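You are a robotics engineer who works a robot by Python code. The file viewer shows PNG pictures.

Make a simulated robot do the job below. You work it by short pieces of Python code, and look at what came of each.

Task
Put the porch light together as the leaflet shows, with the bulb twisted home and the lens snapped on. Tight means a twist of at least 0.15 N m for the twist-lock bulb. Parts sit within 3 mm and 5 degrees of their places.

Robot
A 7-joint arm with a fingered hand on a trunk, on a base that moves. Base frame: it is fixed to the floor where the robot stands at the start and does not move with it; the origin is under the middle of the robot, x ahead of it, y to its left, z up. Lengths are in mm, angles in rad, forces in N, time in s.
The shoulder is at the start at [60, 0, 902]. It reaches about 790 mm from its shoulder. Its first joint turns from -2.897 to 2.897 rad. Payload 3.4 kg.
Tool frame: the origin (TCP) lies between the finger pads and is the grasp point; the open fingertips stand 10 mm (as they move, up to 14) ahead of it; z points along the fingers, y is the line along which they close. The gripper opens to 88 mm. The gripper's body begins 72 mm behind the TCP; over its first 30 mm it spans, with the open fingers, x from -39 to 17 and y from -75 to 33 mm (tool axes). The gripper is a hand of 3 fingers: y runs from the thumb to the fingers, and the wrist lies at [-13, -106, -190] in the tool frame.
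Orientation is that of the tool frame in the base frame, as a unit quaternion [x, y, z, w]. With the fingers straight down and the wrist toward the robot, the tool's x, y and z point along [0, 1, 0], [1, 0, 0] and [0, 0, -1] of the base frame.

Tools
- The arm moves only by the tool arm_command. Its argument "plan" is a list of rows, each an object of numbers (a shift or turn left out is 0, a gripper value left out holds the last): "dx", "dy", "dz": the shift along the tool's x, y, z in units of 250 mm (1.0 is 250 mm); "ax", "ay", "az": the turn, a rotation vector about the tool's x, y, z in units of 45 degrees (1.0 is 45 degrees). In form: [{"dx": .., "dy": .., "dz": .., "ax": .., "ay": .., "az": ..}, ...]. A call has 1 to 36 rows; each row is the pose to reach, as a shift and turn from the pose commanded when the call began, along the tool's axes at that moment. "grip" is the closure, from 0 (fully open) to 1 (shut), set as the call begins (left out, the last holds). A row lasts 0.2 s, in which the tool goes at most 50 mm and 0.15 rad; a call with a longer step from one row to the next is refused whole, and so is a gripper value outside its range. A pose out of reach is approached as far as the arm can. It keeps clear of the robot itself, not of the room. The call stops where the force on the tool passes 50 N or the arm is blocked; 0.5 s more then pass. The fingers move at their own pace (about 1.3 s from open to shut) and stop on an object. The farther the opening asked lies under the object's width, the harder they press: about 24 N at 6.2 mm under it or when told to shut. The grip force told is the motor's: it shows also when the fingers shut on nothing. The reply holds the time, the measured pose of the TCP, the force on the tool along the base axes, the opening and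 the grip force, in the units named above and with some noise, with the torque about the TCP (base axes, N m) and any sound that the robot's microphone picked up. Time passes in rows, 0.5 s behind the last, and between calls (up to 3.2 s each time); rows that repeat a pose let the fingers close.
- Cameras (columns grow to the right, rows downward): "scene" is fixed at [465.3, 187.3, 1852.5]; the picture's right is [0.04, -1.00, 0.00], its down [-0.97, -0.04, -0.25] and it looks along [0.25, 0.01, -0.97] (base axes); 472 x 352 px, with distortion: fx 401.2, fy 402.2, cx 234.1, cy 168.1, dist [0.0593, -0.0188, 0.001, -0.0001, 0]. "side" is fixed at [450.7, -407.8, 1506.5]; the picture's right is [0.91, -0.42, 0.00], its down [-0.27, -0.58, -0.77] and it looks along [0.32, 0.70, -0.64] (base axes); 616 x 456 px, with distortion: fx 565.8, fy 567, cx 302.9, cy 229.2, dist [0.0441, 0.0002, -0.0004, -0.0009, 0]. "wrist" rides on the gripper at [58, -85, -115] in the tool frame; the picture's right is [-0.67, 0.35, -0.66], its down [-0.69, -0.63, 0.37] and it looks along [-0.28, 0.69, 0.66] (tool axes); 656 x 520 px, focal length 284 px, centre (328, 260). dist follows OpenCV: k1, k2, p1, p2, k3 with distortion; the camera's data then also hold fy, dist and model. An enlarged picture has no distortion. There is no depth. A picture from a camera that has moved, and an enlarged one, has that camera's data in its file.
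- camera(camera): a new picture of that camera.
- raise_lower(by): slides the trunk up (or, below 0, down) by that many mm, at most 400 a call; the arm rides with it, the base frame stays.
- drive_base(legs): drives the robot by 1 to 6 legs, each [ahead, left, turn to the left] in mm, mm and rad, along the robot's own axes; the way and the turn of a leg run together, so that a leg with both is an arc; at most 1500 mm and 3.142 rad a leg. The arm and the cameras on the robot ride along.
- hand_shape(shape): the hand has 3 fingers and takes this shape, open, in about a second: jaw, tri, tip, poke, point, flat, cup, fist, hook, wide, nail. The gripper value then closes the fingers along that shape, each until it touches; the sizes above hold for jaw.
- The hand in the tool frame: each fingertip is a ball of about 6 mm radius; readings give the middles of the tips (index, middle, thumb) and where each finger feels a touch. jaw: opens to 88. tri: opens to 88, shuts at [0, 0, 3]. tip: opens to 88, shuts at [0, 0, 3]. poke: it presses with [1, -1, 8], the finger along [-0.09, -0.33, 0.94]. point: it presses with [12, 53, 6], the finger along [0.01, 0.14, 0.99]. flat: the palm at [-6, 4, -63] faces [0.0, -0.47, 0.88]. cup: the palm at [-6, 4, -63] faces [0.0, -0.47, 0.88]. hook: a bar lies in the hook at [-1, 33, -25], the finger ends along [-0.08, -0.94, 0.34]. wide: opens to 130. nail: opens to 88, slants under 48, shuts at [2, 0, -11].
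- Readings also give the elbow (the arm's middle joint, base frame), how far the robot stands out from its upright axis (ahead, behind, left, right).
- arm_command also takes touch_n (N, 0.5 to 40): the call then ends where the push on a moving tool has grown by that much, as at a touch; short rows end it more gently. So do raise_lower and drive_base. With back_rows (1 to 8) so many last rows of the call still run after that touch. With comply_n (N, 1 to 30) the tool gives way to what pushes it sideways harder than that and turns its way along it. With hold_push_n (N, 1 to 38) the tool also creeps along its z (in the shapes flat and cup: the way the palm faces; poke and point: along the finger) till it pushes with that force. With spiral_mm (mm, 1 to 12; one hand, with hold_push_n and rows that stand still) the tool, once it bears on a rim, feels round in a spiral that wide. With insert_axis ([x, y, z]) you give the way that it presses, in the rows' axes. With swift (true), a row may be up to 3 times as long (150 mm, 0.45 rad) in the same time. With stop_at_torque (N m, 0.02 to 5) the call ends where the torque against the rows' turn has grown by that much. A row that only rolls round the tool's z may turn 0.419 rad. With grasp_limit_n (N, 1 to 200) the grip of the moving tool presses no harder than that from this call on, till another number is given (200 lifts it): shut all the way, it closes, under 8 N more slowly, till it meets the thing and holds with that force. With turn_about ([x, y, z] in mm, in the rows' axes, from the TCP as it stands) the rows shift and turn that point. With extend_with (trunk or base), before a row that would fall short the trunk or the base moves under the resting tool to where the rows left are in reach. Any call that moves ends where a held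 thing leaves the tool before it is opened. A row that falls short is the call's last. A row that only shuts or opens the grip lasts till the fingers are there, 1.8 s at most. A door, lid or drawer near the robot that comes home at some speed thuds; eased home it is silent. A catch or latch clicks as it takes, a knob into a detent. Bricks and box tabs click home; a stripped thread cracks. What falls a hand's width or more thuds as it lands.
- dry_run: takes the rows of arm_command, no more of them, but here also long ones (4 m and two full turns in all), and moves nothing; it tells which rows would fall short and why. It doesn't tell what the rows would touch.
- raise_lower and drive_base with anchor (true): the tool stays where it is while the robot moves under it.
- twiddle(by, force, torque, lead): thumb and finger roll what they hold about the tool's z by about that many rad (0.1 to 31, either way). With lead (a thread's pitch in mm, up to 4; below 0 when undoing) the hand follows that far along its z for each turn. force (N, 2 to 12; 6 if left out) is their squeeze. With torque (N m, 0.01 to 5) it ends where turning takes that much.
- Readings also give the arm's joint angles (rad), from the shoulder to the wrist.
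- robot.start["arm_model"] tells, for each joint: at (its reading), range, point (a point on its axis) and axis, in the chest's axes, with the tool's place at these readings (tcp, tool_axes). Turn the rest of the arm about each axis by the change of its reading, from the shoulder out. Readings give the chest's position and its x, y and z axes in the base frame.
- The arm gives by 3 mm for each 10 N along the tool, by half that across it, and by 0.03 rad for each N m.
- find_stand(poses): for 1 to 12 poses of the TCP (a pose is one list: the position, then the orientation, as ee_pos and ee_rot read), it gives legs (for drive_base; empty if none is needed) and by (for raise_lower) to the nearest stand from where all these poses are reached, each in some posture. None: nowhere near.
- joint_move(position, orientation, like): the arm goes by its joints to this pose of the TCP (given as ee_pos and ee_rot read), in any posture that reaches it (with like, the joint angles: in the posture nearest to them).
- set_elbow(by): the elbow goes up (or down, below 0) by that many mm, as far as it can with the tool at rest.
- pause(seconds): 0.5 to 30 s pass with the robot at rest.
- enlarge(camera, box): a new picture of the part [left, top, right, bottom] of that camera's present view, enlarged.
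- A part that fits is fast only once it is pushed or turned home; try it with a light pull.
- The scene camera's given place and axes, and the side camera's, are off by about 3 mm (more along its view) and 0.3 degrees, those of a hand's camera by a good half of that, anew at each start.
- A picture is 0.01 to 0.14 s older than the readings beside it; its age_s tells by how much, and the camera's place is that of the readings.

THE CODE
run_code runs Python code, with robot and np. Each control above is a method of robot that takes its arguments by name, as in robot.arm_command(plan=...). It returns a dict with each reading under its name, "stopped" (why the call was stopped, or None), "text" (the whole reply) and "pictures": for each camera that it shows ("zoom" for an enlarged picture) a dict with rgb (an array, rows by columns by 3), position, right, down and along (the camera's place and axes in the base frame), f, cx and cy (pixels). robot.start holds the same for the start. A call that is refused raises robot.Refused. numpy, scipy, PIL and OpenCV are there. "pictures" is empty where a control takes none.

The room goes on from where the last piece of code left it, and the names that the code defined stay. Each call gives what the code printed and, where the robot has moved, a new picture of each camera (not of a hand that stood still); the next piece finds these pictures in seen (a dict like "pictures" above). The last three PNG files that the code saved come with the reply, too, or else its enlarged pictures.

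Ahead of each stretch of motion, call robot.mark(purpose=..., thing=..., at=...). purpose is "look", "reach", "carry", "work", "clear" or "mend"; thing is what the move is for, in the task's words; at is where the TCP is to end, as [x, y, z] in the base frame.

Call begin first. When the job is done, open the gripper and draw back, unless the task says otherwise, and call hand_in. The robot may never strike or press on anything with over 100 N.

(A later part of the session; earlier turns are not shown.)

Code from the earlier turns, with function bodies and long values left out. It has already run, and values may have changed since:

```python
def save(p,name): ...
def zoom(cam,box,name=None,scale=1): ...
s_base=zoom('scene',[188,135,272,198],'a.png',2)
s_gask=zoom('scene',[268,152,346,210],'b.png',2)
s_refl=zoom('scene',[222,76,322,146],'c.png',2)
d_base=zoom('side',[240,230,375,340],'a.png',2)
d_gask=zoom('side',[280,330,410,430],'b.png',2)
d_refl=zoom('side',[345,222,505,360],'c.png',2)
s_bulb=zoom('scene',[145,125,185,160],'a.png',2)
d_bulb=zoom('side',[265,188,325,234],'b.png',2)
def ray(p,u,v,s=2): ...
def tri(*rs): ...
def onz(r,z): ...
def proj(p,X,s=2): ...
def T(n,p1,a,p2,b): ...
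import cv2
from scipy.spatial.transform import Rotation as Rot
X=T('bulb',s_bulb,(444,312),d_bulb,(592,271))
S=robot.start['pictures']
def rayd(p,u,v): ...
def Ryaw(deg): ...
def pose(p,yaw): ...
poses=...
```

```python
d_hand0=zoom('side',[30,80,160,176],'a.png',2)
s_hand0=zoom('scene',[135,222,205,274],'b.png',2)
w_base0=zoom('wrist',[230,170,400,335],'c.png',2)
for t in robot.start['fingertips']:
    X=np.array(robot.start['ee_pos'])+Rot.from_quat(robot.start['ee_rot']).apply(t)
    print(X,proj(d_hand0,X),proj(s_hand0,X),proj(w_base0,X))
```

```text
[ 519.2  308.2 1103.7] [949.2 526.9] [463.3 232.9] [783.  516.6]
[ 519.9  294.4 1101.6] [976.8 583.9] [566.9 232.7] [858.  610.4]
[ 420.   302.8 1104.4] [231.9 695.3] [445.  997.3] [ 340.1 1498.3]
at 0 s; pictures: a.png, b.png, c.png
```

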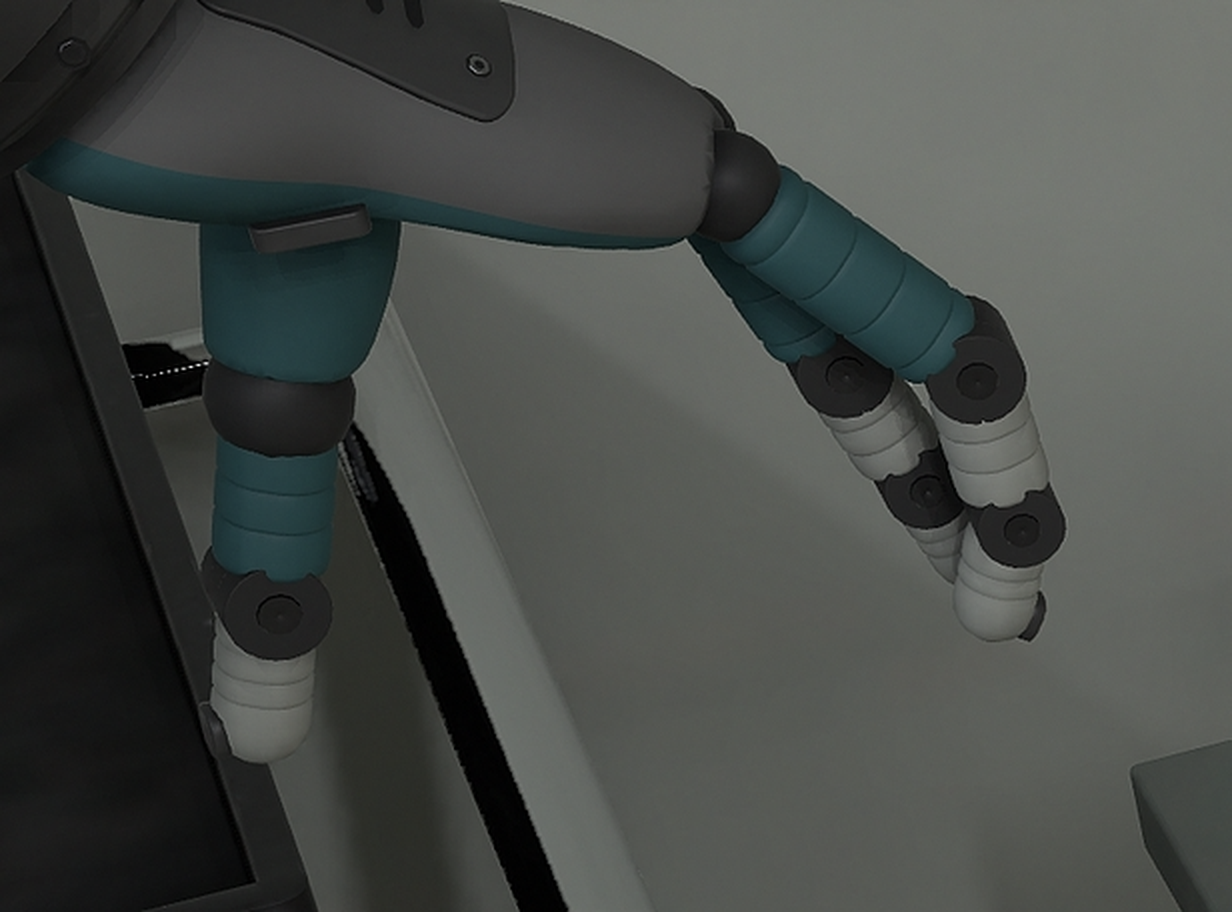

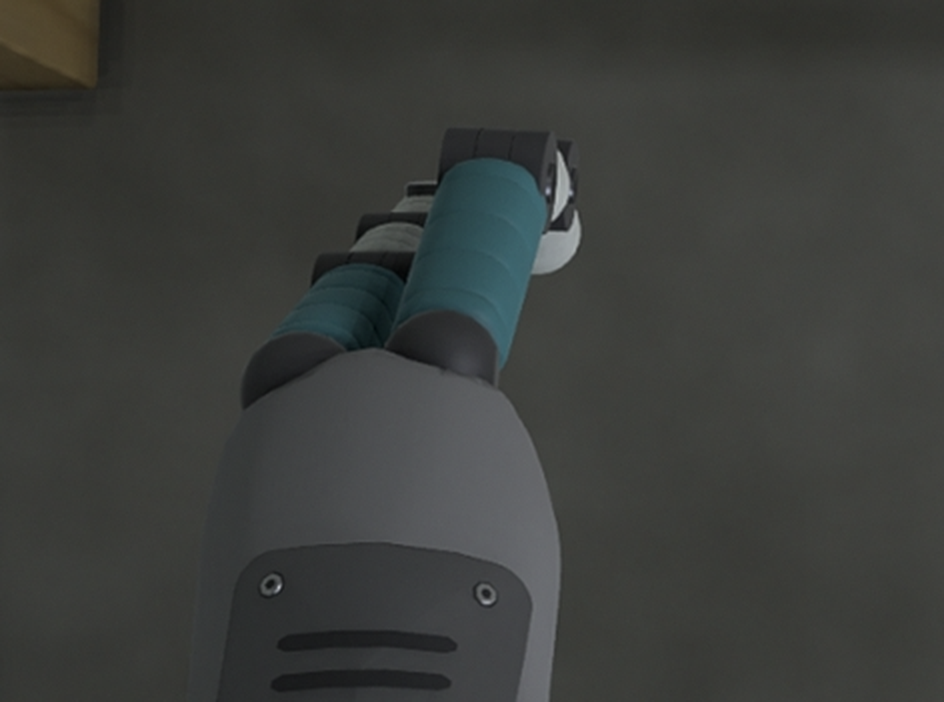

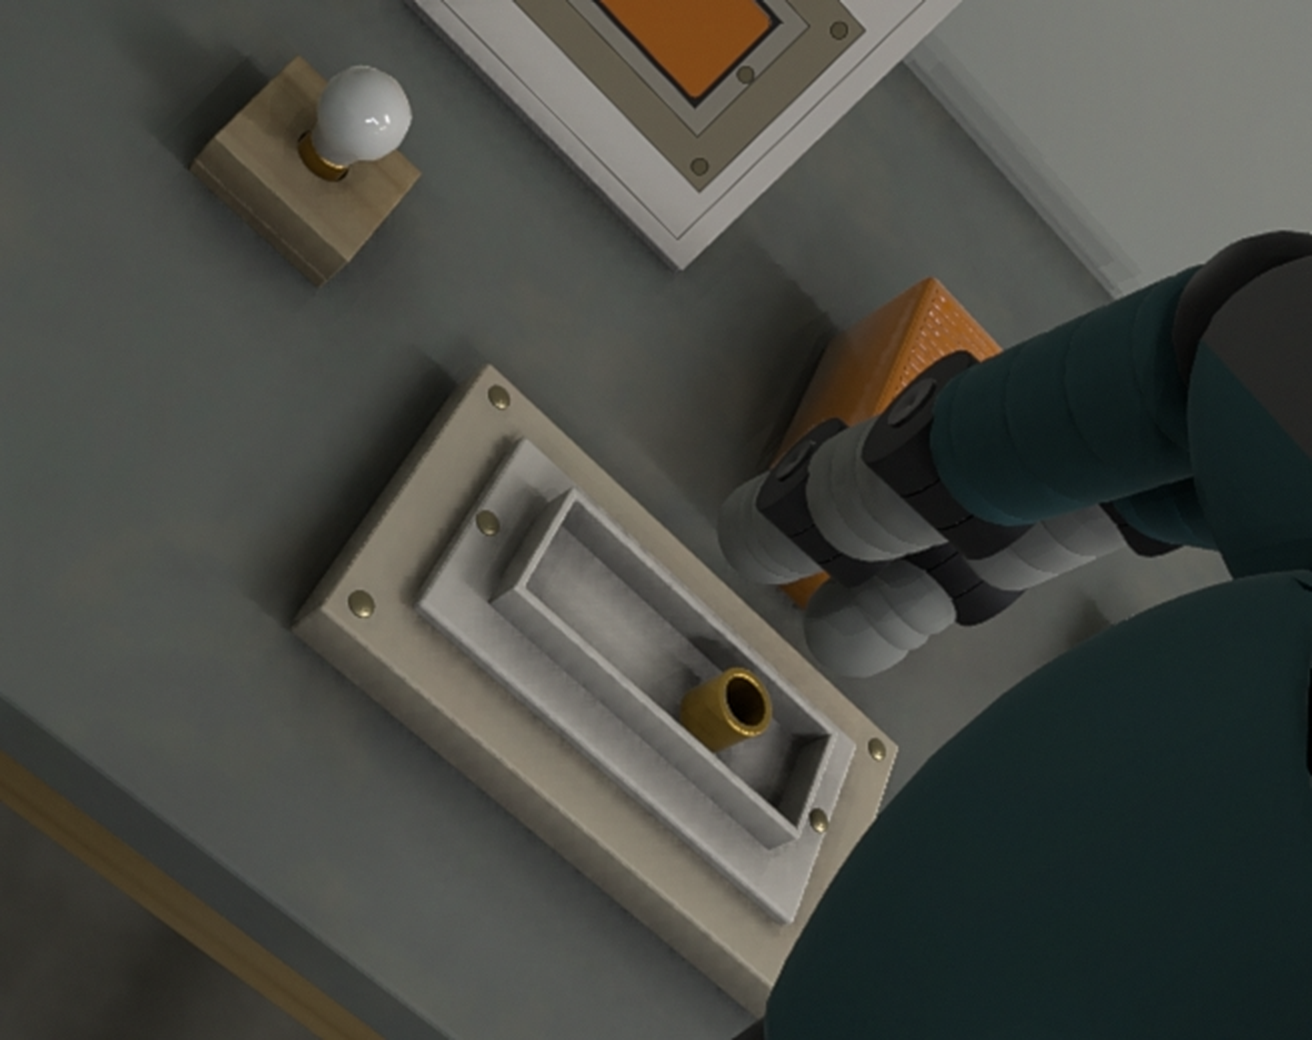

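```python
from scipy.optimize import least_squares
AM=robot.start['arm_model']
q0=np.array(AM['at']);PT=np.array(AM['point']);AX=np.array(AM['axis']);AX/=np.linalg.norm(AX,axis=1)[:,None];RG=np.array(AM['range'])
def fk(q,all=False):
    R=np.eye(3);t=np.zeros(3);pts=[];axs=[]
    for i in range(7):
        pts.append(R@PT[i]+t);axs.append(R@AX[i])
        Ri=cv2.Rodrigues(AX[i]*(q[i]-q0[i]))[0]
        t=R@(PT[i]-Ri@PT[i])+t;R=R@Ri
    p=R@np.array(AM['tcp'])+t;Rt=R@np.array(AM['tool_axes']).T
    return (p,Rt,np.array(pts),np.array(axs)) if all else (p,Rt)
def ik(p,R,q,it=60):
    q=q.copy()
    for k in range(it):
        pp,RR,pts,axs=fk(q,True)
        e=np.r_[(p-pp)/300,Rot.from_matrix(R@RR.T).as_rotvec()]
        if np.linalg.norm(e)<2e-4 and k>3:break
        J=np.vstack([np.cross(axs,pp-pts).T/300,axs.T])
        Ji=J.T@np.linalg.inv(J@J.T+1e-3*np.eye(6))
        mid=RG.mean(1);hr=(RG[:,1]-RG[:,0])/2
        g=-((q-mid)/hr)**5*0.1*(k<it/2)
        dq=Ji@e+(np.eye(7)-Ji@J)@g
        dq*=min(1,0.3/np.abs(dq).max())
        q=np.clip(q+dq,RG[:,0]+.02,RG[:,1]-.02)
    return q,np.linalg.norm(e)
p,R,pts,axs=fk(q0,True);print(pts); print(np.linalg.norm(pts[3]-pts[1]),np.linalg.norm(pts[5]-pts[3]),np.linalg.norm(pts[6]-pts[5]), R.T@(pts[5]-p),R.T@(pts[6]-p))
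seq=[((704,6,900),3),((704,6,824),3),((730,209,900),3),((730,209,838),3),((820,100,920),45),((899,19,828),83),((820,100,920),45),((730,209,860),3),((790,384,852),30),((731,189,875),45),((731,189,875),0),((731,189,875),-45),((731,189,925),30),((883,178,850),93),((883,178,930),93),((730,209,880),3)]
def trial(bx,by,h,dz,verbose=False):
    q=q0.copy();Rb=Rot.from_euler('z',h).as_matrix();out=[]
    for P,y in seq:
        pc=Rb.T@(np.array(P)-np.array([bx,by,901.3+dz]));Rc=Rb.T@Ryaw(y).as_matrix()
        q,e=ik(pc,Rc,q);m=np.minimum(q-RG[:,0],RG[:,1]-q)
        out.append((e,m.min()))
        if verbose:
            pts=fk(q,True)[2]; print(P,y,np.round(q,2).tolist(),round(e,3),'elbow',Rb@pts[3]+[bx,by,901.3+dz],'w',Rb@pts[5]+[bx,by,901.3+dz])
    return np.array(out)
for bx,by in [(200,0),(250,0),(300,0),(330,0),(300,-80),(300,80)]:
  for dz in (0,100,200):
    o=trial(bx,by,0,dz);print(bx,by,dz,'bad',np.where(o[:,0]>0.003)[0],'margin',round(o[:,1].min(),2))
```

```text
[[  60.2   -0.8 -153.2]
 [  60.2   -1.     0.3]
 [  97.8   28.7   62. ]
 [ 196.7  124.   186.7]
 [ 246.5  162.3  271. ]
 [ 364.3  287.6  393.6]
 [ 406.5  287.7  337.7]]
262.6827173606973 312.5097278485904 70.04041690338516 [ -12.7 -105.9 -189.8] [ -12.7  -63.7 -133.9]
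200 0 0 bad [ 5 13 14 15] margin 0.02
200 0 100 bad [ 5  6  7  8  9 10 11 12 13 14 15] margin 0.02
200 0 200 bad [ 5  6  7  8  9 10 11 12 13 14 15] margin 0.02
250 0 0 bad [ 5 13 14 15] margin 0.02
250 0 100 bad [ 5 13 14 15] margin 0.02
250 0 200 bad [ 5  6  7  8  9 10 11 12 13 14 15] margin 0.02
300 0 0 bad [14 15] margin 0.02
300 0 100 bad [] margin 0.03
300 0 200 bad [] margin 0.03
330 0 0 bad [1] margin 0.02
330 0 100 bad [0 1] margin 0.02
330 0 200 bad [0 1] margin 0.02
300 -80 0 bad [13 14 15] margin 0.02
300 -80 100 bad [] margin 0.06
300 -80 200 bad [] margin 0.06
300 80 0 bad [14 15] margin 0.02
300 80 100 bad [] margin 0.09
300 80 200 bad [ 5  8 13 14] margin 0.02
at 0 s; pictures: none, as the robot has not moved
```

```python
np.set_printoptions(precision=2,suppress=True,linewidth=170)
res=[]
def trial2(bx,by,h,dz):
    q=q0.copy();Rb=Rot.from_euler('z',h).as_matrix();out=[]
    for P,y in seq:
        pc=Rb.T@(np.array(P)-np.array([bx,by,901.3+dz]));Rc=Rb.T@Ryaw(y).as_matrix()
        q,e=ik(pc,Rc,q,30);m=np.minimum(q-RG[:,0],RG[:,1]-q)
        pts=fk(q,True)[2]
        out.append((e,m.min(),np.linalg.norm(pts[5]-pts[1])))
    return np.array(out)
for bx in (260,290,320):
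 for by in (-160,-100,-40,20):
  for h in (0,0.4):
   for dz in (80,140,200):
    o=trial2(bx,by,h,dz)
    if o[:,0].max()<0.003: res.append((round(o[:,1].min(),2),round(o[:,2].max()),round(o[:,2].min()),bx,by,h,dz))
for r in sorted(res,reverse=True)[:25]:print(r)
```

```text
(np.float64(0.11), 573, 261, 290, 20, 0.4, 80)
(np.float64(0.1), 574, 259, 290, 20, 0.4, 200)
(np.float64(0.1), 571, 257, 320, -160, 0.4, 140)
(np.float64(0.09), 569, 256, 320, -160, 0.4, 200)
(np.float64(0.09), 568, 255, 290, -40, 0.4, 140)
(np.float64(0.08), 566, 253, 290, -40, 0.4, 200)
(np.float64(0.07), 568, 252, 290, -40, 0, 140)
(np.float64(0.07), 566, 251, 290, -40, 0, 200)
(np.float64(0.07), 565, 251, 290, 20, 0, 200)
(np.float64(0.02), 566, 238, 320, -100, 0, 80)
(np.float64(0.02), 555, 238, 320, -100, 0, 140)
at 0 s; pictures: none, as the robot has not moved
```

```python
seq_all=list(seq)
for dz in (0,120):
    print('dz',dz)
    seq=[((700,303,1105),0),((700,150,1000),0)]+seq_all[:4]; trial(220,0,0,dz,True)
    seq=seq_all[3:]; trial(320,-20,0,dz,True)
print(robot.find_stand(poses=[pose(*s) for s in seq_all[:4]])['text'])
print(robot.find_stand(poses=[pose(*s) for s in seq_all[4:16]])['text'])
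```

```text
dz 0
(700, 303, 1105) 0 [-0.61, 0.66, 0.57, 0.36, -0.88, 1.68, 0.67] 0.024 elbow [ 418.6   117.96 1090.54] w [ 588.38  288.43 1289.97]
(700, 150, 1000) 0 [0.17, -0.01, 0.58, 1.6, -0.29, 0.97, 0.51] 0.0 elbow [ 308.75   12.89 1162.36] w [ 594.1   137.31 1189.79]
(704, 6, 900) 3 [0.31, -0.08, 0.27, 1.99, 0.14, 0.58, -0.18] 0.0 elbow [ 295.7     3.21 1163.79] w [ 598.94  -12.2  1089.8 ]
(704, 6, 824) 3 [0.3, 0.04, 0.27, 2.14, 0.13, 0.33, -0.2] 0.0 elbow [ 323.2    -5.07 1160.71] w [ 598.94  -12.2  1013.81]
(730, 209, 900) 3 [-0.08, 0.23, 0.5, 1.66, -0.59, 0.76, 0.8] 0.0 elbow [ 368.49   21.89 1147.94] w [ 624.91  190.78 1089.79]
(730, 209, 838) 3 [-0.13, 0.3, 0.44, 1.78, -0.74, 0.61, 0.97] 0.0 elbow [ 384.36   26.63 1141.16] w [ 624.91  190.78 1027.78]
(730, 209, 838) 3 [-0.29, 0.03, 0.43, 2.1, -0.73, 0.61, 1.18] 0.0 elbow [ 413.29    3.37 1161.05] w [ 624.91  190.77 1027.79]
(820, 100, 920) 45 [-0.07, 0.13, 0.03, 1.7, 0.52, 0.86, -0.94] 0.0 elbow [ 446.62  -15.47 1155.69] w [ 754.12   16.17 1109.81]
(899, 19, 828) 83 [0.15, 0.81, 0.04, 0.99, 0.63, 1.38, -1.71] 0.0 elbow [ 590.62  -51.28 1055.88] w [ 898.67  -87.62 1017.81]
(820, 100, 920) 45 [-0.11, 0.13, -0.01, 1.7, 0.53, 0.86, -0.94] 0.0 elbow [ 446.51  -14.47 1155.69] w [ 754.11   16.17 1109.81]
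(730, 209, 860) 3 [-0.28, -0.01, 0.43, 2.06, -0.64, 0.66, 1.09] 0.0 elbow [ 404.06    0.46 1162.32] w [ 624.91  190.78 1049.78]
(790, 384, 852) 30 [-0.42, 0.61, 0.58, 1.34, -0.76, 0.74, 0.72] 0.0 elbow [ 531.11   66.31 1098.08] w [ 704.63  320.05 1041.78]
(731, 189, 875) 45 [0.57, -0.13, 0.93, 2.08, 0.6, 0.61, -0.8] 0.0 elbow [ 384.39    8.75 1162.56] w [ 665.12  105.17 1064.82]
(731, 189, 875) 0 [0.93, -0.58, 1.33, 2.06, 0.43, 0.66, 0.26] 0.0 elbow [ 325.91  108.11 1123.86] w [ 625.11  176.3  1064.79]
(731, 189, 875) -45 [1.24, -1.01, 1.44, 1.77, 0.47, 1.18, 0.99] 0.0 elbow [ 340.86  196.32 1043.94] w [ 647.13  254.9  1064.8 ]
(731, 189, 925) 30 [0.54, -0.27, 0.91, 1.99, 0.43, 0.7, -0.34] 0.0 elbow [ 352.08   27.1  1158.32] w [ 645.64  125.06 1114.8 ]
(883, 178, 850) 93 [0.18, 0.97, 0.84, 0.87, -0.04, 1.3, -1.3] 0.0 elbow [ 608.68  -36.58 1030.25] w [ 901.21   72.96 1039.81]
(883, 178, 930) 93 [0.0, 1.01, 0.81, 0.43, -0.06, 1.61, -1.22] 0.0 elbow [ 613.5     2.78 1019.93] w [ 901.19   72.95 1119.81]
(730, 209, 880) 3 [0.37, -0.07, 1.05, 2.02, -0.5, 0.69, 0.96] 0.0 elbow [ 389.85    6.91 1162.62] w [ 624.89  190.77 1069.79]
dz 120
(700, 303, 1105) 0 [-0.43, 0.36, 0.43, 1.22, -0.66, 1.18, 0.94] 0.0 elbow [ 383.79   62.69 1254.44] w [ 594.1   290.3  1294.78]
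(700, 150, 1000) 0 [-0.1, 0.04, 0.32, 1.94, -0.46, 0.61, 0.72] 0.0 elbow [ 321.77   13.76 1280.55] w [ 594.09  137.3  1189.75]
(704, 6, 900) 3 [0.24, 0.13, 0.22, 2.19, 0.14, 0.18, -0.22] 0.0 elbow [ 347.48  -10.43 1275.34] w [ 598.95  -12.19 1089.81]
(704, 6, 824) 3 [0.25, 0.35, 0.22, 2.22, 0.13, -0.06, -0.25] 0.0 elbow [ 399.8   -23.63 1254.37] w [ 598.95  -12.2  1013.81]
(730, 209, 900) 3 [-1.26, 0.55, -0.91, 1.85, 0.37, 0.36, 0.2] 0.0 elbow [ 352.53  136.82 1233.2 ] w [ 624.9   190.78 1089.8 ]
(730, 209, 838) 3 [-1.13, 0.65, -0.74, 1.88, 0.46, 0.2, 0.15] 0.0 elbow [ 377.23  149.48 1213.81] w [ 624.93  190.8  1027.8 ]
(730, 209, 838) 3 [-0.46, 0.33, 0.27, 2.2, -1.42, 0.46, 1.91] 0.0 elbow [ 478.96   37.67 1257.83] w [ 624.92  190.76 1027.79]
(820, 100, 920) 45 [1.0, 0.84, 1.43, 1.92, -0.85, 0.59, -0.07] 0.0 elbow [ 515.58 -168.39 1191.69] w [ 754.1    16.17 1109.8 ]
(899, 19, 828) 83 [0.72, 1.47, 1.41, 1.1, -0.8, 1.2, -1.23] 0.0 elbow [ 597.46 -167.16 1042.11] w [ 898.7   -87.61 1017.82]
(820, 100, 920) 45 [1.0, 0.83, 1.42, 1.92, -0.85, 0.59, -0.07] 0.0 elbow [ 515.29 -167.63 1192.57] w [ 754.1    16.17 1109.8 ]
(730, 209, 860) 3 [-0.09, 0.31, 0.67, 2.19, -1.38, 0.56, 1.8] 0.0 elbow [ 483.74    8.95 1261.15] w [ 624.92  190.76 1049.79]
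(790, 384, 852) 30 [-0.29, 0.88, 0.76, 1.47, -1.33, 0.64, 1.13] 0.0 elbow [ 580.82   62.84 1169.  ] w [ 704.62  320.03 1041.77]
(731, 189, 875) 45 [0.75, 0.48, 1.27, 2.24, -1.01, 0.23, 0.49] 0.0 elbow [ 497.87  -85.49 1247.4 ] w [ 665.1   105.16 1064.79]
(731, 189, 875) 0 [-0.03, 0.23, 0.68, 2.22, -1.27, 0.55, 1.73] 0.0 elbow [ 464.36    3.06 1269.27] w [ 625.11  176.29 1064.79]
(731, 189, 875) -45 [-0.25, 0.47, 0.64, 1.92, -1.04, 1.18, 2.23] 0.0 elbow [ 514.06   33.65 1240.91] w [ 647.12  254.87 1064.79]
(731, 189, 925) 30 [0.23, 0.02, 0.74, 2.23, -0.02, 0.25, -0.01] 0.0 elbow [ 416.03   -5.99 1281.4 ] w [ 645.66  125.08 1114.8 ]
(883, 178, 850) 93 [0.24, 1.13, 0.85, 1.04, -0.13, 1.05, -1.39] 0.0 elbow [ 624.84  -54.19 1111.3 ] w [ 901.22   72.96 1039.82]
(883, 178, 930) 93 [0.23, 1.02, 0.88, 0.96, -0.1, 1.21, -1.32] 0.0 elbow [ 613.53  -47.54 1139.28] w [ 901.22   72.96 1119.82]
(730, 209, 880) 3 [-1.55, 0.3, -0.89, 2.18, -0.58, 0.3, 1.21] 0.0 elbow [ 409.2    75.37 1264.24] w [ 624.91  190.78 1069.78]
legs: [[150.0, 75.0, 0.0]]
by: 100.0
legs: [[375.0, 0.0, 0.0]]
by: 100.0
at 0 s; pictures: scene, wrist, side
```

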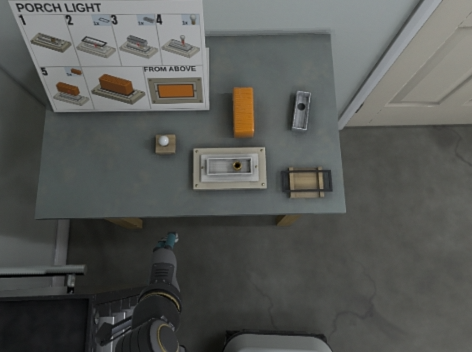

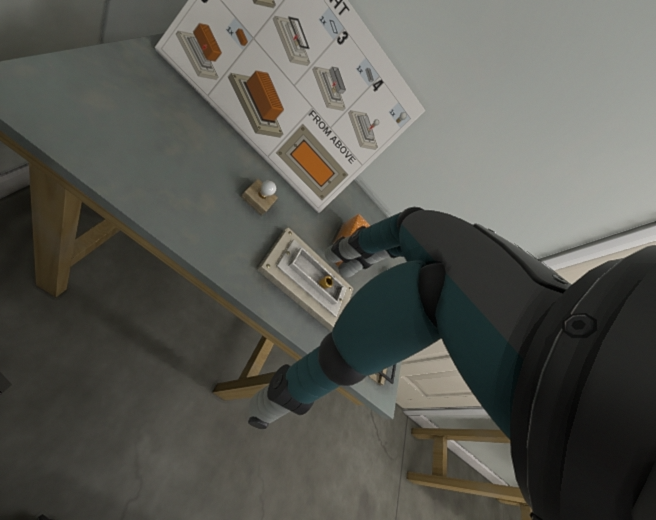

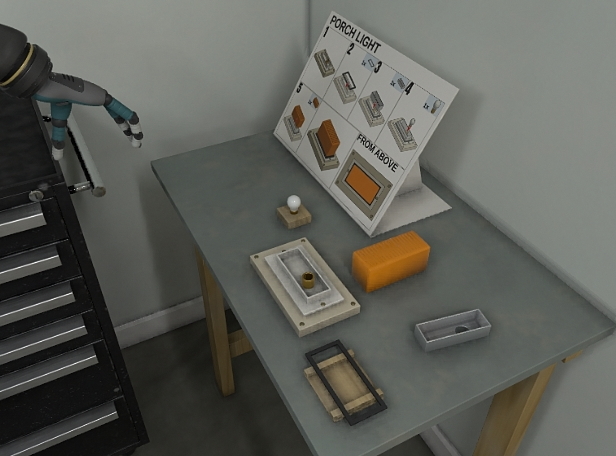

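```python
robot.mark(purpose='reach',thing='gasket',at=[685,303,1105])
r=robot.drive_base(legs=[[215,0,0]]); print(r['text'])
```

```text
time_s: 1.7
ee_pos: [687.7, 303.7, 1105.1]
ee_rot: [0.706, 0.708, 0.0, 0.001]
force: [-0.5, 0.7, -0.2]
ft_torque: [-0.01, 0.04, 0.0]
grip_width: 87.6
finger_force: 0.1
shape: jaw
fingertips: [[5.0, 49.0, 1.4], [-8.8, 49.7, 3.5], [-0.4, -50.2, 0.5]]
joint angles: [-0.675, 0.667, 0.398, 0.297, -0.759, 1.702, 0.639]
elbow: [415.5, 128.0, 1088.2]
trunk travel left (down, up): [-375.0, 215.0]
robot x, y, heading: [219.1, -0.5, 0.007]
stands out: [533.0, 256.0, 380.0, 239.0]
chest position: [217.8, 1.0, 902.2]
chest axes: [[1.0, 0.0015, 0.0008], [-0.0015, 1.0, -0.0011], [-0.0008, 0.0011, 1.0]]
at 2 s; pictures: scene, wrist, side
```

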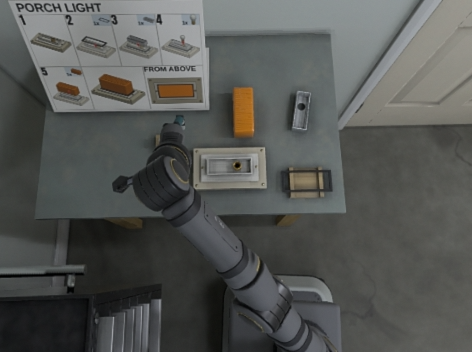

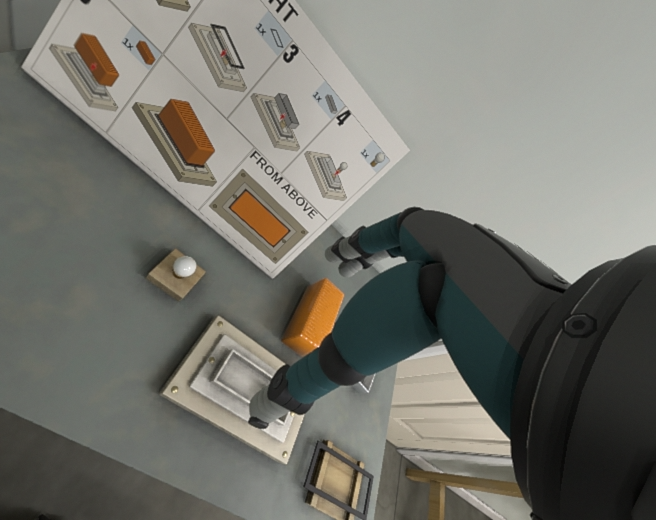

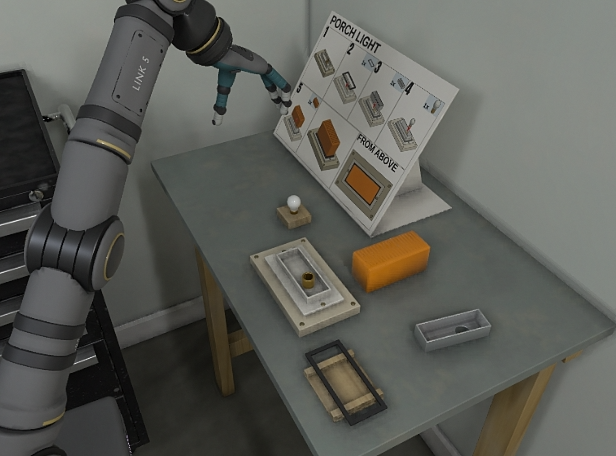

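```python
r1=r
d_hand1=zoom('side',[195,45,315,135],'a.png',2)
w_base1=zoom('wrist',[140,240,390,520],'b.png',2)
s_hand1=zoom('scene',[145,105,205,150],'c.png',2)
def tips(r): return np.array(r['ee_pos'])+Rot.from_quat(r['ee_rot']).apply(np.array(r['fingertips']))
for X in tips(r): print(X,proj(d_hand1,X),proj(s_hand1,X),proj(w_base1,X))
```

```text
[ 736.69  308.84 1103.76] [844.92 600.66] [514.51 347.96] [918.87  56.86]
[ 737.43  295.04 1101.68] [886.54 653.52] [625.92 351.98] [963.03 111.66]
[ 637.5   303.16 1104.53] [208.98 752.22] [ 501.41 1112.15] [661.29 643.31]
at 2 s; pictures: a.png, b.png, c.png
```

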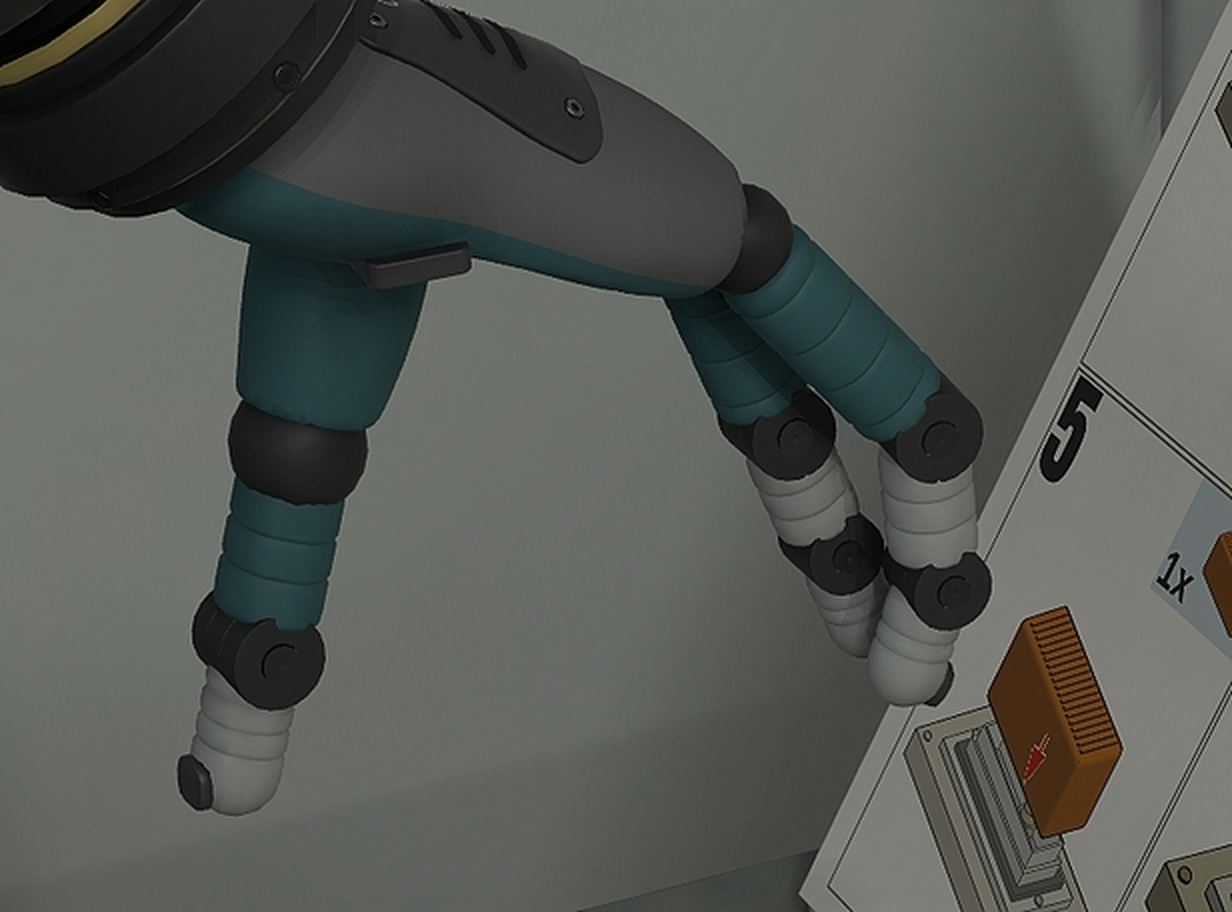

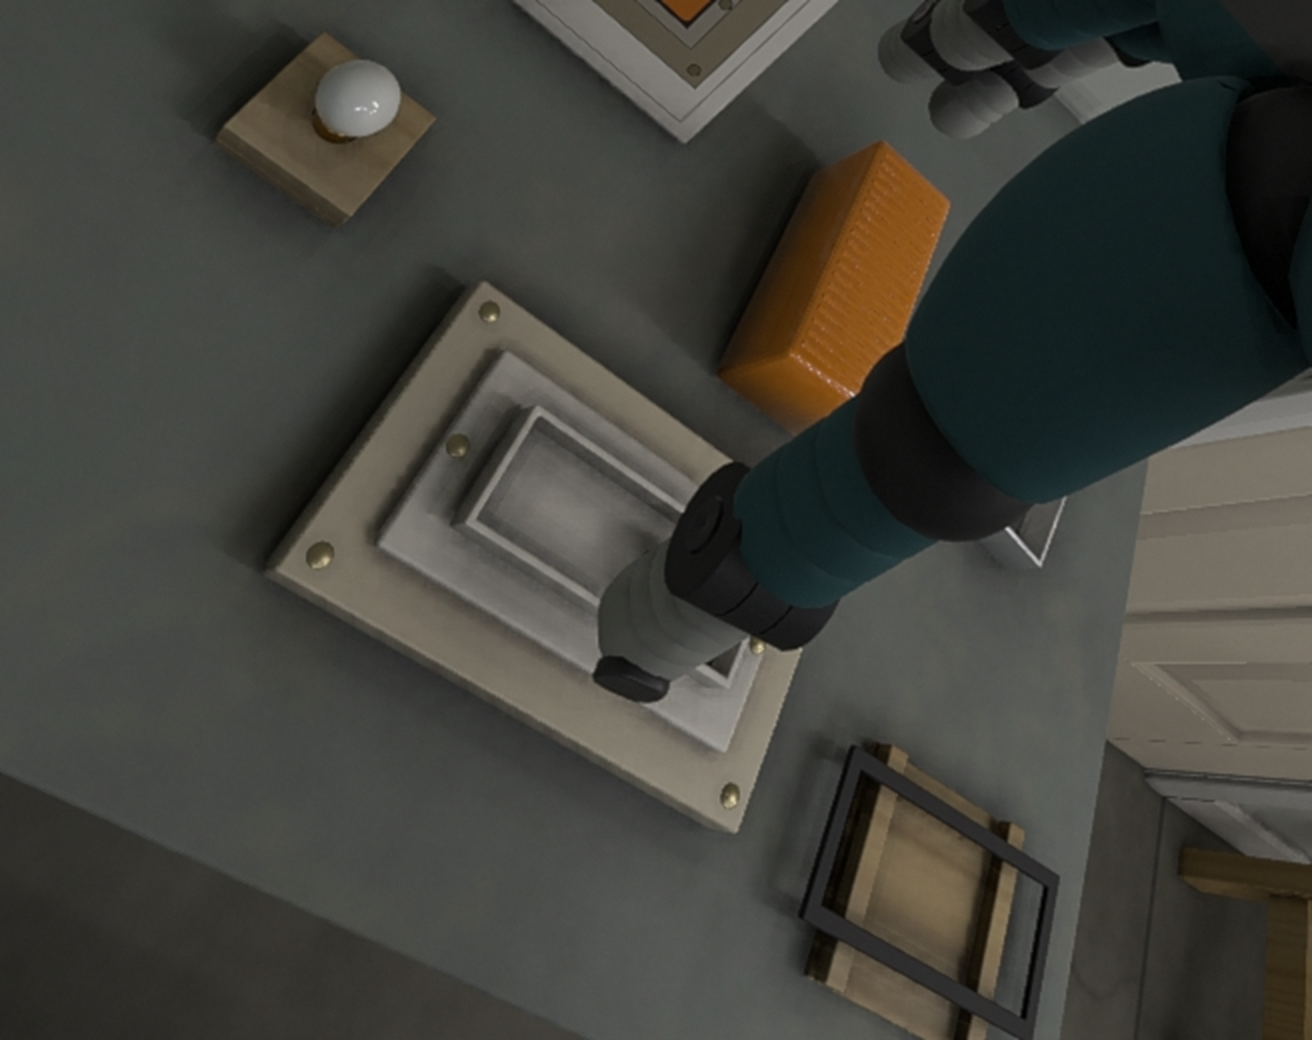

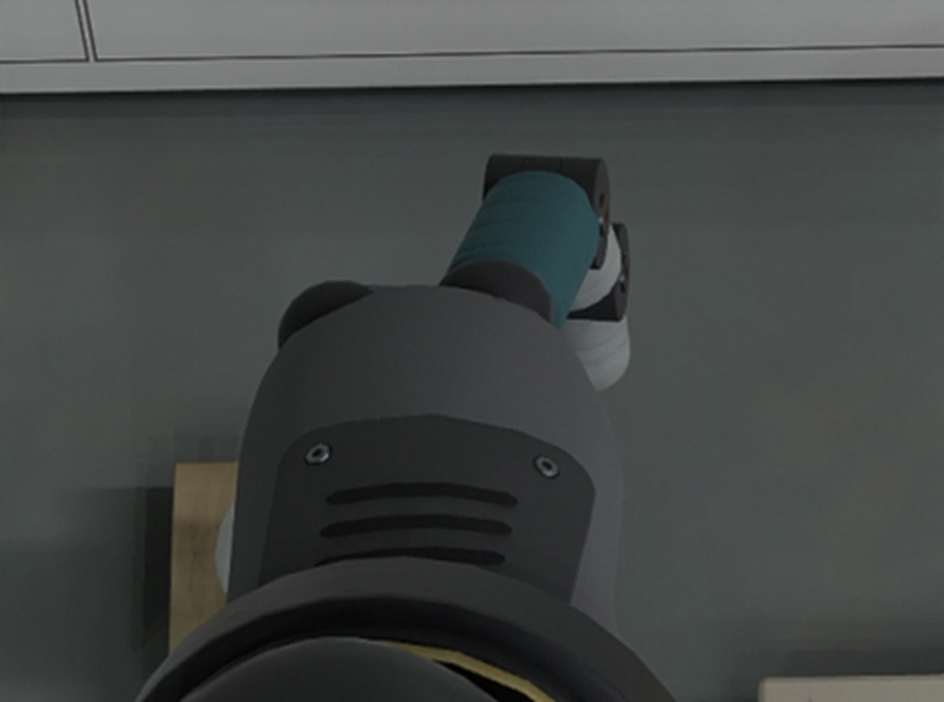

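```python
PIC={}  # name -> (pic, cam, reading)
def reg(name,p,cam,r=None): PIC[name]=(p,cam,r)
for n,p in dict(s_base=s_base,s_gask=s_gask,s_refl=s_refl,s_bulb=s_bulb,s_hand0=s_hand0,s_hand1=s_hand1).items(): reg(n,p,'scene')
for n,p in dict(d_base=d_base,d_gask=d_gask,d_refl=d_refl,d_bulb=d_bulb,d_hand0=d_hand0,d_hand1=d_hand1).items(): reg(n,p,'side')
reg('w_base0',w_base0,'wrist',robot.start);reg('w_base1',w_base1,'wrist',r1)
OBS=[];KN={}
def ob(pic,sig=1.5,**kw):
    for k,v in kw.items(): OBS.append((pic,k,np.array(v,float),sig))
ob('s_base',sFL=(100,183),sNL=(99,563),sFR=(824,170),sNR=(839,550),sR=(765,352),sL=(166,362),wFL=(217,259),wNL=(217,437),wFR=(713,251),wNR=(718,430),sock=(553,337))
ob('d_base',sFL=(579,88),sNL=(191,221),sFR=(993,608),sNR=(569,779),sR=(744,615),wFL=(537,139),wNL=(351,205),wFR=(812,491),wNR=(614,567),sock=(621,386))
ob('s_gask',gFL=(161,224),gNL=(173,484),gFR=(760,212),gNR=(781,472))
ob('d_gask',gFL=(559,85),gNL=(248,218),gFR=(1003,702),gNR=(670,868))
ob('s_refl',rFL=(713,162),rFR=(837,180),rNL=(667,509),rNR=(796,526))
ob('d_refl',rFL=(970,572),rFR=(1052,683),rNL=(556,677),rNR=(628,796))
ob('s_bulb',bulb=(444,312),kNL=(281,551),kNR=(659,544),kFR=(666,189),kFL=(293,196));ob('d_bulb',bulb=(592,271),kNL=(254,405),kNR=(480,686),kFR=(941,535))
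ob('w_base0',2,sFL=(498,397),sNL=(361,603),sFR=(876,748),sL=(487,522),sR=(819,820),wFL=(573,489),wNL=(511,590),wNR=(796,836),sock=(747,702),bulb=(364,113),kFL=(301,56),kFR=(421,174))
ob('w_base1',2,sFL=(489,311),sNL=(319,554),sNR=(730,795),sL=(457,445),sR=(758,647),wFL=(536,406),wNL=(464,521),wNR=(727,686),bulb=(358,98),gFL=(853,746),gNL=(802,915),gFR=(1059,877),rNR=(1041,566),kFL=(326,33),kFR=(436,118))
def known(tag,r):
    for n,X in zip('imt',tips(r)): KN[n+tag]=X
known('0',robot.start);known('1',r1)
ob('d_hand0',5,t0=(261,716),m0=(995,601));ob('d_hand1',5,t1=(236,771),m1=(907,668))
ob('s_hand0',4,m0=(545,238));ob('s_hand1',4,m1=(592,353))
ob('w_base0',10,m0=(860,622));ob('w_base1',6,m1=(961,107))
CAL={'scene':np.zeros(6),'side':np.zeros(6),'wrist':np.zeros(6)};PD={}
def corr(name,cal=None,pd=None):
    p,cam,r=PIC[name];c=(cal or CAL)[cam].copy()
    if cam=='wrist': c=c+(pd if pd is not None else PD).get(name,np.zeros(6))
    M=np.array([p['right'],p['down'],p['along']],float).T
    U,_,Vt=np.linalg.svd(M);M=U@Vt
    M2=M@cv2.Rodrigues(c[3:]/1000)[0]
    return dict(position=np.array(p['position'])+M@c[:3],right=M2[:,0],down=M2[:,1],along=M2[:,2],f=p['f'],cx=p['cx'],cy=p['cy'],rgb=p['rgb'])
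PTS={}
def BA(verbose=True):
    global CAL,PD,PTS
    names=sorted({o[1] for o in OBS if o[1] not in KN and sum(q[1]==o[1] for q in OBS)>1})
    wp=[n for n in PIC if PIC[n][1]=='wrist']
    X0=[tri(*[ray(corr(o[0]),*o[2]) for o in OBS if o[1]==n])[0] for n in names]
    x0=np.r_[CAL['scene'],CAL['side'],CAL['wrist'],np.zeros(6*len(wp)),np.ravel(X0)]
    obs=[o for o in OBS if o[1] in KN or o[1] in names]
    def un(x):
        cal=dict(scene=x[:6],side=x[6:12],wrist=x[12:18]);pd={n:x[18+6*i:24+6*i] for i,n in enumerate(wp)}
        P=dict(zip(names,x[18+6*len(wp):].reshape(-1,3)));return cal,pd,P
    def f(x):
        cal,pd,P=un(x);C={n:corr(n,cal,pd) for n in PIC};P={**P,**KN}
        e=[(proj(C[o[0]],P[o[1]])-o[2])/o[3] for o in obs]
        pr=[cal['scene']/[2.5,2.5,5,4,4,4],cal['side']/[2.5,2.5,5,4,4,4],cal['wrist']/[1.5,1.5,2.5,2.5,2.5,2.5]]+[pd[n]/[.3,.3,.3,1,1,1] for n in wp]
        return np.r_[np.ravel(e),np.concatenate(pr)]
    s=least_squares(f,x0,loss='soft_l1',f_scale=2)
    CAL,PD,PTS=un(s.x);e=f(s.x)
    cov=np.linalg.inv(s.jac.T@s.jac);sd=np.sqrt(np.diag(cov))[18+6*len(wp):].reshape(-1,3)
    if verbose:
        print(CAL,PD)
        for i,n in enumerate(names):print(n,PTS[n],sd[i])
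        for i,o in enumerate(obs):
            if np.abs(e[2*i:2*i+2]).max()>1.8 or o[1] in KN:print('res',o[0],o[1],e[2*i:2*i+2]*o[3])
BA()
```

```text
{'scene': array([ 1.03, -1.5 , -1.64, -2.12,  3.68,  2.18]), 'side': array([-0.72, -2.17, -0.03,  0.21, -2.76,  0.13]), 'wrist': array([ 0.06, -0.31, -2.49,  1.83,  0.02,  1.89])} {'w_base0': array([-0.04, -0.17, -0.03,  0.8 , -0.11,  0.44]), 'w_base1': array([ 0.04,  0.16,  0.  , -0.48,  0.12, -0.15])}
bulb [786.73 377.11 862.04] [0.71 0.75 1.14]
gFL [724.27  68.97 836.04] [0.73 0.79 1.17]
gFR [731.07 -59.94 836.46] [0.86 0.96 1.33]
gNL [667.34  66.06 835.55] [0.68 0.78 1.14]
gNR [674.25 -63.13 835.95] [0.82 0.96 1.36]
kFL [809.37 402.59 839.56] [0.93 0.84 1.66]
kFR [812.54 353.54 838.45] [0.78 0.77 1.21]
kNL [760.86 400.58 837.73] [0.72 0.83 1.24]
kNR [763.38 350.93 838.47] [0.69 0.75 1.17]
rFL [947.18  26.72 843.81] [1.2  0.99 1.49]
rFR [942.54  -8.95 844.3 ] [1.22 1.02 1.51]
rNL [840.49  40.17 843.7 ] [0.97 0.9  1.38]
rNR [836.11   4.07 844.23] [0.97 0.92 1.34]
sFL [767.32 292.38 838.95] [0.71 0.71 1.16]
sFR [776.61 121.4  839.03] [0.77 0.76 1.19]
sL [722.71 273.93 844.82] [0.76 0.68 1.47]
sNL [675.73 287.34 839.26] [0.6  0.67 1.05]
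sNR [685.   116.27 839.22] [0.66 0.74 1.11]
sR [729.75 134.5  845.41] [0.69 0.72 1.1 ]
sock [727.06 184.01 862.87] [0.65 0.68 1.06]
wFL [744.23 262.31 857.23] [0.66 0.67 1.06]
wFR [750.48 147.84 857.46] [0.71 0.73 1.14]
wNL [701.78 260.29 856.41] [0.63 0.65 1.02]
wNR [708.06 145.99 857.  ] [0.64 0.69 1.04]
res s_base wNL [-0.23  3.08]
res w_base1 sR [-0.13 -3.6 ]
res d_hand0 t0 [-5.89 -2.68]
res d_hand0 m0 [3.17 0.16]
res d_hand1 t1 [-5.49 -1.48]
res d_hand1 m1 [0.45 1.89]
res s_hand0 m0 [-1.9  -6.18]
res s_hand1 m1 [2.41 0.12]
res w_base0 m0 [-3.5  -3.23]
res w_base1 m1 [0.48 6.26]
at 2 s; pictures: none, as the robot has not moved
```

```python
from scipy.spatial.transform import Slerp
from scipy.interpolate import CubicSpline
last=r1
def cur(): return np.array(last['ee_pos'],float),Rot.from_quat(last['ee_rot'])
def rows_from(ps,Rs,base=None):
    p0,R0=base or cur();rows=[]
    for p,R in zip(ps,Rs):
        d=R0.inv().apply(np.array(p)-p0)/250;a=(R0.inv()*R).as_rotvec()/(np.pi/4)
        rows.append(dict(dx=float(d[0]),dy=float(d[1]),dz=float(d[2]),ax=float(a[0]),ay=float(a[1]),az=float(a[2])))
    return rows
def path(wps,v=40,w=0.13,base=None,nmin=2):
    # wps: [(pos,Rot)], smooth curve through them, eased at both ends
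    p0,R0=base or cur()
    P=np.array([p0]+[np.array(x[0],float) for x in wps]);A=np.array([np.zeros(3)]+[(R0.inv()*x[1]).as_rotvec() for x in wps])
    seg=np.maximum(np.linalg.norm(np.diff(P,axis=0),axis=1)/v,np.linalg.norm(np.diff(A,axis=0),axis=1)/w)+1e-6
    s=np.r_[0,np.cumsum(seg)]
    from scipy.interpolate import PchipInterpolator as PI
    fp,fa=PI(s,P),PI(s,A)
    n=max(nmin,int(np.ceil(s[-1])))
    while True:
        t=np.linspace(0,1,400);ramp=min(0.45,2.0/n);vel=np.minimum(1,np.minimum(t,1-t)/ramp+0.1);u=np.cumsum(vel);u=(u-u[0])/(u[-1]-u[0])
        ss=np.interp(np.arange(0,n+1)/n,t,u)*s[-1]
        pp,aa=fp(ss),fa(ss)
        if np.linalg.norm(np.diff(pp,axis=0),axis=1).max()<=min(49,v*1.15) and np.linalg.norm(np.diff(aa,axis=0),axis=1).max()<=0.147:break
        n+=1
    return rows_from(pp[1:],[R0*Rot.from_rotvec(a) for a in aa[1:]],(p0,R0))
def yawof(r):
    R=Rot.from_quat(r['ee_rot']).as_matrix();return np.degrees(np.arctan2(R[1,1],R[0,1])),np.degrees(R[:2,2])
def cmd(rows,**kw):
    global last
    last=robot.arm_command(plan=rows,**kw);print(last['text']);print('yaw,tilt',yawof(last));return last
G=np.mean([PTS[k] for k in('gFL','gFR','gNL','gNR')],0);print(G)
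tgt=[G[0],G[1],872]
rows=path([((G[0],G[1]+25,925),Ryaw(3.0)),(tgt,Ryaw(3.0))]);print(len(rows))
print(robot.dry_run(plan=rows)['text'])
```

```text
[699.23   2.99 836.  ]
11
every row is in reach
fingertips at the last pose, as now bent (base frame): [[749.0, 10.0, 870.0], [751.0, -4.0, 869.0], [651.0, 0.0, 871.0]]
at 2 s; pictures: scene, wrist, side
```

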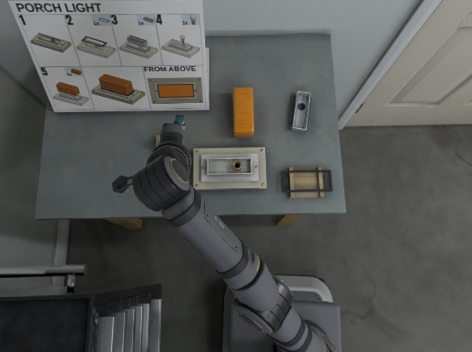

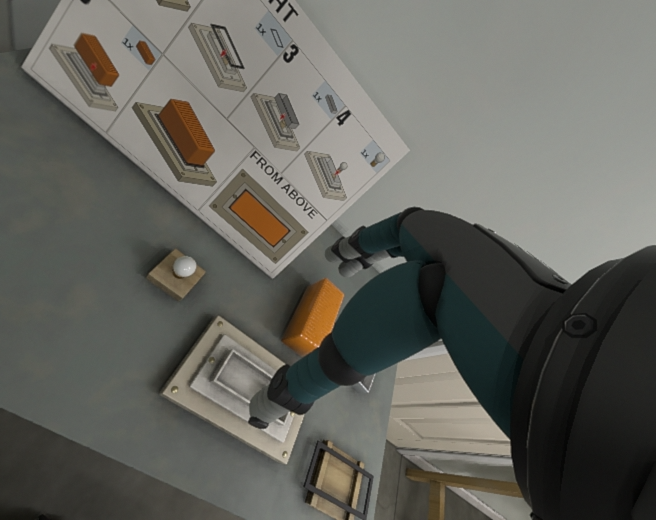

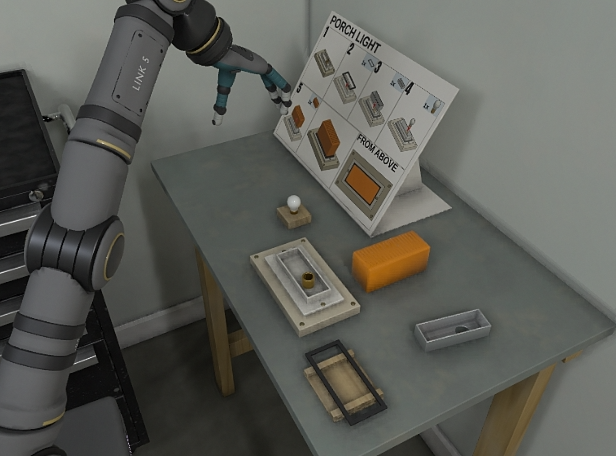

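```python
robot.mark(purpose='reach',thing='gasket',at=[round(G[0]),round(G[1]),837])
r2=cmd(rows,grip=0.17)
```

```text
time_s: 4.5
ee_pos: [702.5, 2.3, 871.5]
ee_rot: [0.691, 0.723, 0.001, 0.0]
force: [-0.9, 0.0, 0.0]
ft_torque: [-0.02, 0.01, -0.05]
grip_width: 73.9
finger_force: 0.1
shape: jaw
fingertips: [[5.0, 43.1, 2.2], [-8.9, 42.9, 2.5], [-0.2, -43.3, 3.4]]
joint angles: [0.094, -0.049, 0.042, 2.065, 0.136, 0.485, -0.199]
elbow: [302.1, -0.3, 1164.6]
joints allow a turn about the tool's z of: [0.0, 0.0]
trunk travel left (down, up): [-375.0, 215.0]
robot x, y, heading: [219.0, -0.5, 0.007]
stands out: [544.0, 256.0, 241.0, 239.0]
chest position: [220.2, -1.1, 900.8]
chest axes: [[1.0, 0.0016, 0.0004], [-0.0015, 1.0, -0.0005], [-0.0004, 0.0005, 1.0]]
yaw,tilt (np.float64(2.592802795671133), array([0.08, 0.08]))
at 4 s; pictures: scene, wrist, side
```

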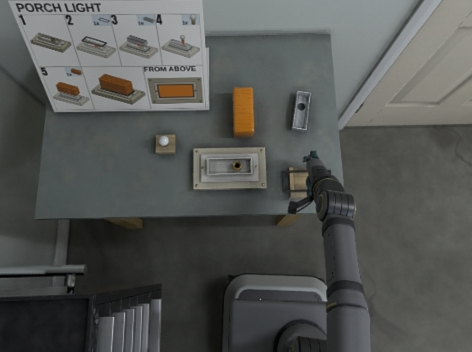

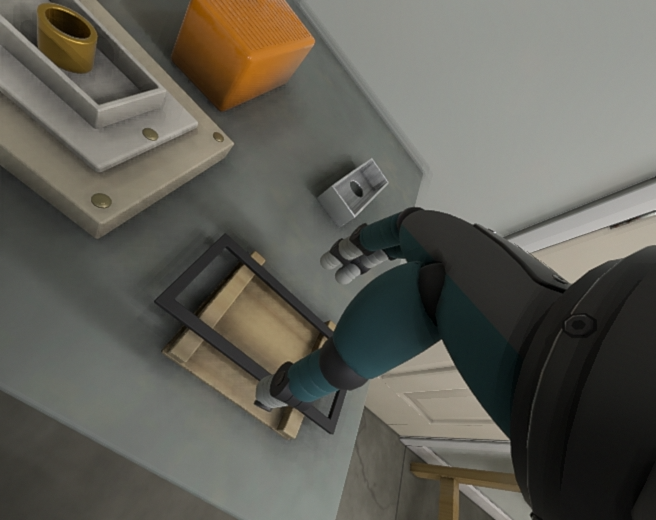

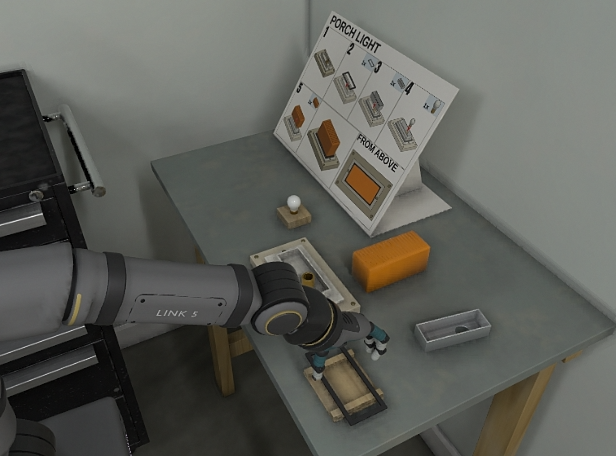

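```python
d_hand2=zoom('side',[290,320,410,430],'a.png',2)
w2a=zoom('wrist',[140,220,390,450],'b.png',2)
w2b=zoom('wrist',[0,0,260,240],'c.png',2)
reg('d_hand2',d_hand2,'side');reg('w2a',w2a,'wrist',r2);reg('w2b',w2b,'wrist',r2)
for X in tips(r2): print(X,proj(corr('d_hand2'),X),proj(corr('w2a'),X))
for k in ('gFL','gNL','gNR','gFR'):print(k,proj(corr('w2a'),PTS[k]))
for k in ('sFR','sNR','sR','sock','wFR','wNR'):print(k,proj(corr('w2b'),PTS[k]))
```

```text
[745.33   9.25 869.37] [803.76 247.68] [961.97 183.49]
[745.76  -4.65 869.05] [847.8  309.44] [1023.19  249.98]
[659.26   0.15 868.04] [364.69 473.46] [693.48 773.99]
gFL [462.55  55.  ]
gNL [139.42 356.2 ]
gNR [953.68 966.84]
gFR [1069.98  604.55]
sFR [936.09 588.78]
sNR [422.91 863.45]
sR [639.1  575.95]
sock [282.32  95.58]
wFR [708.82 387.36]
wNR [410.19 471.94]
at 4 s; pictures: a.png, b.png, c.png
```

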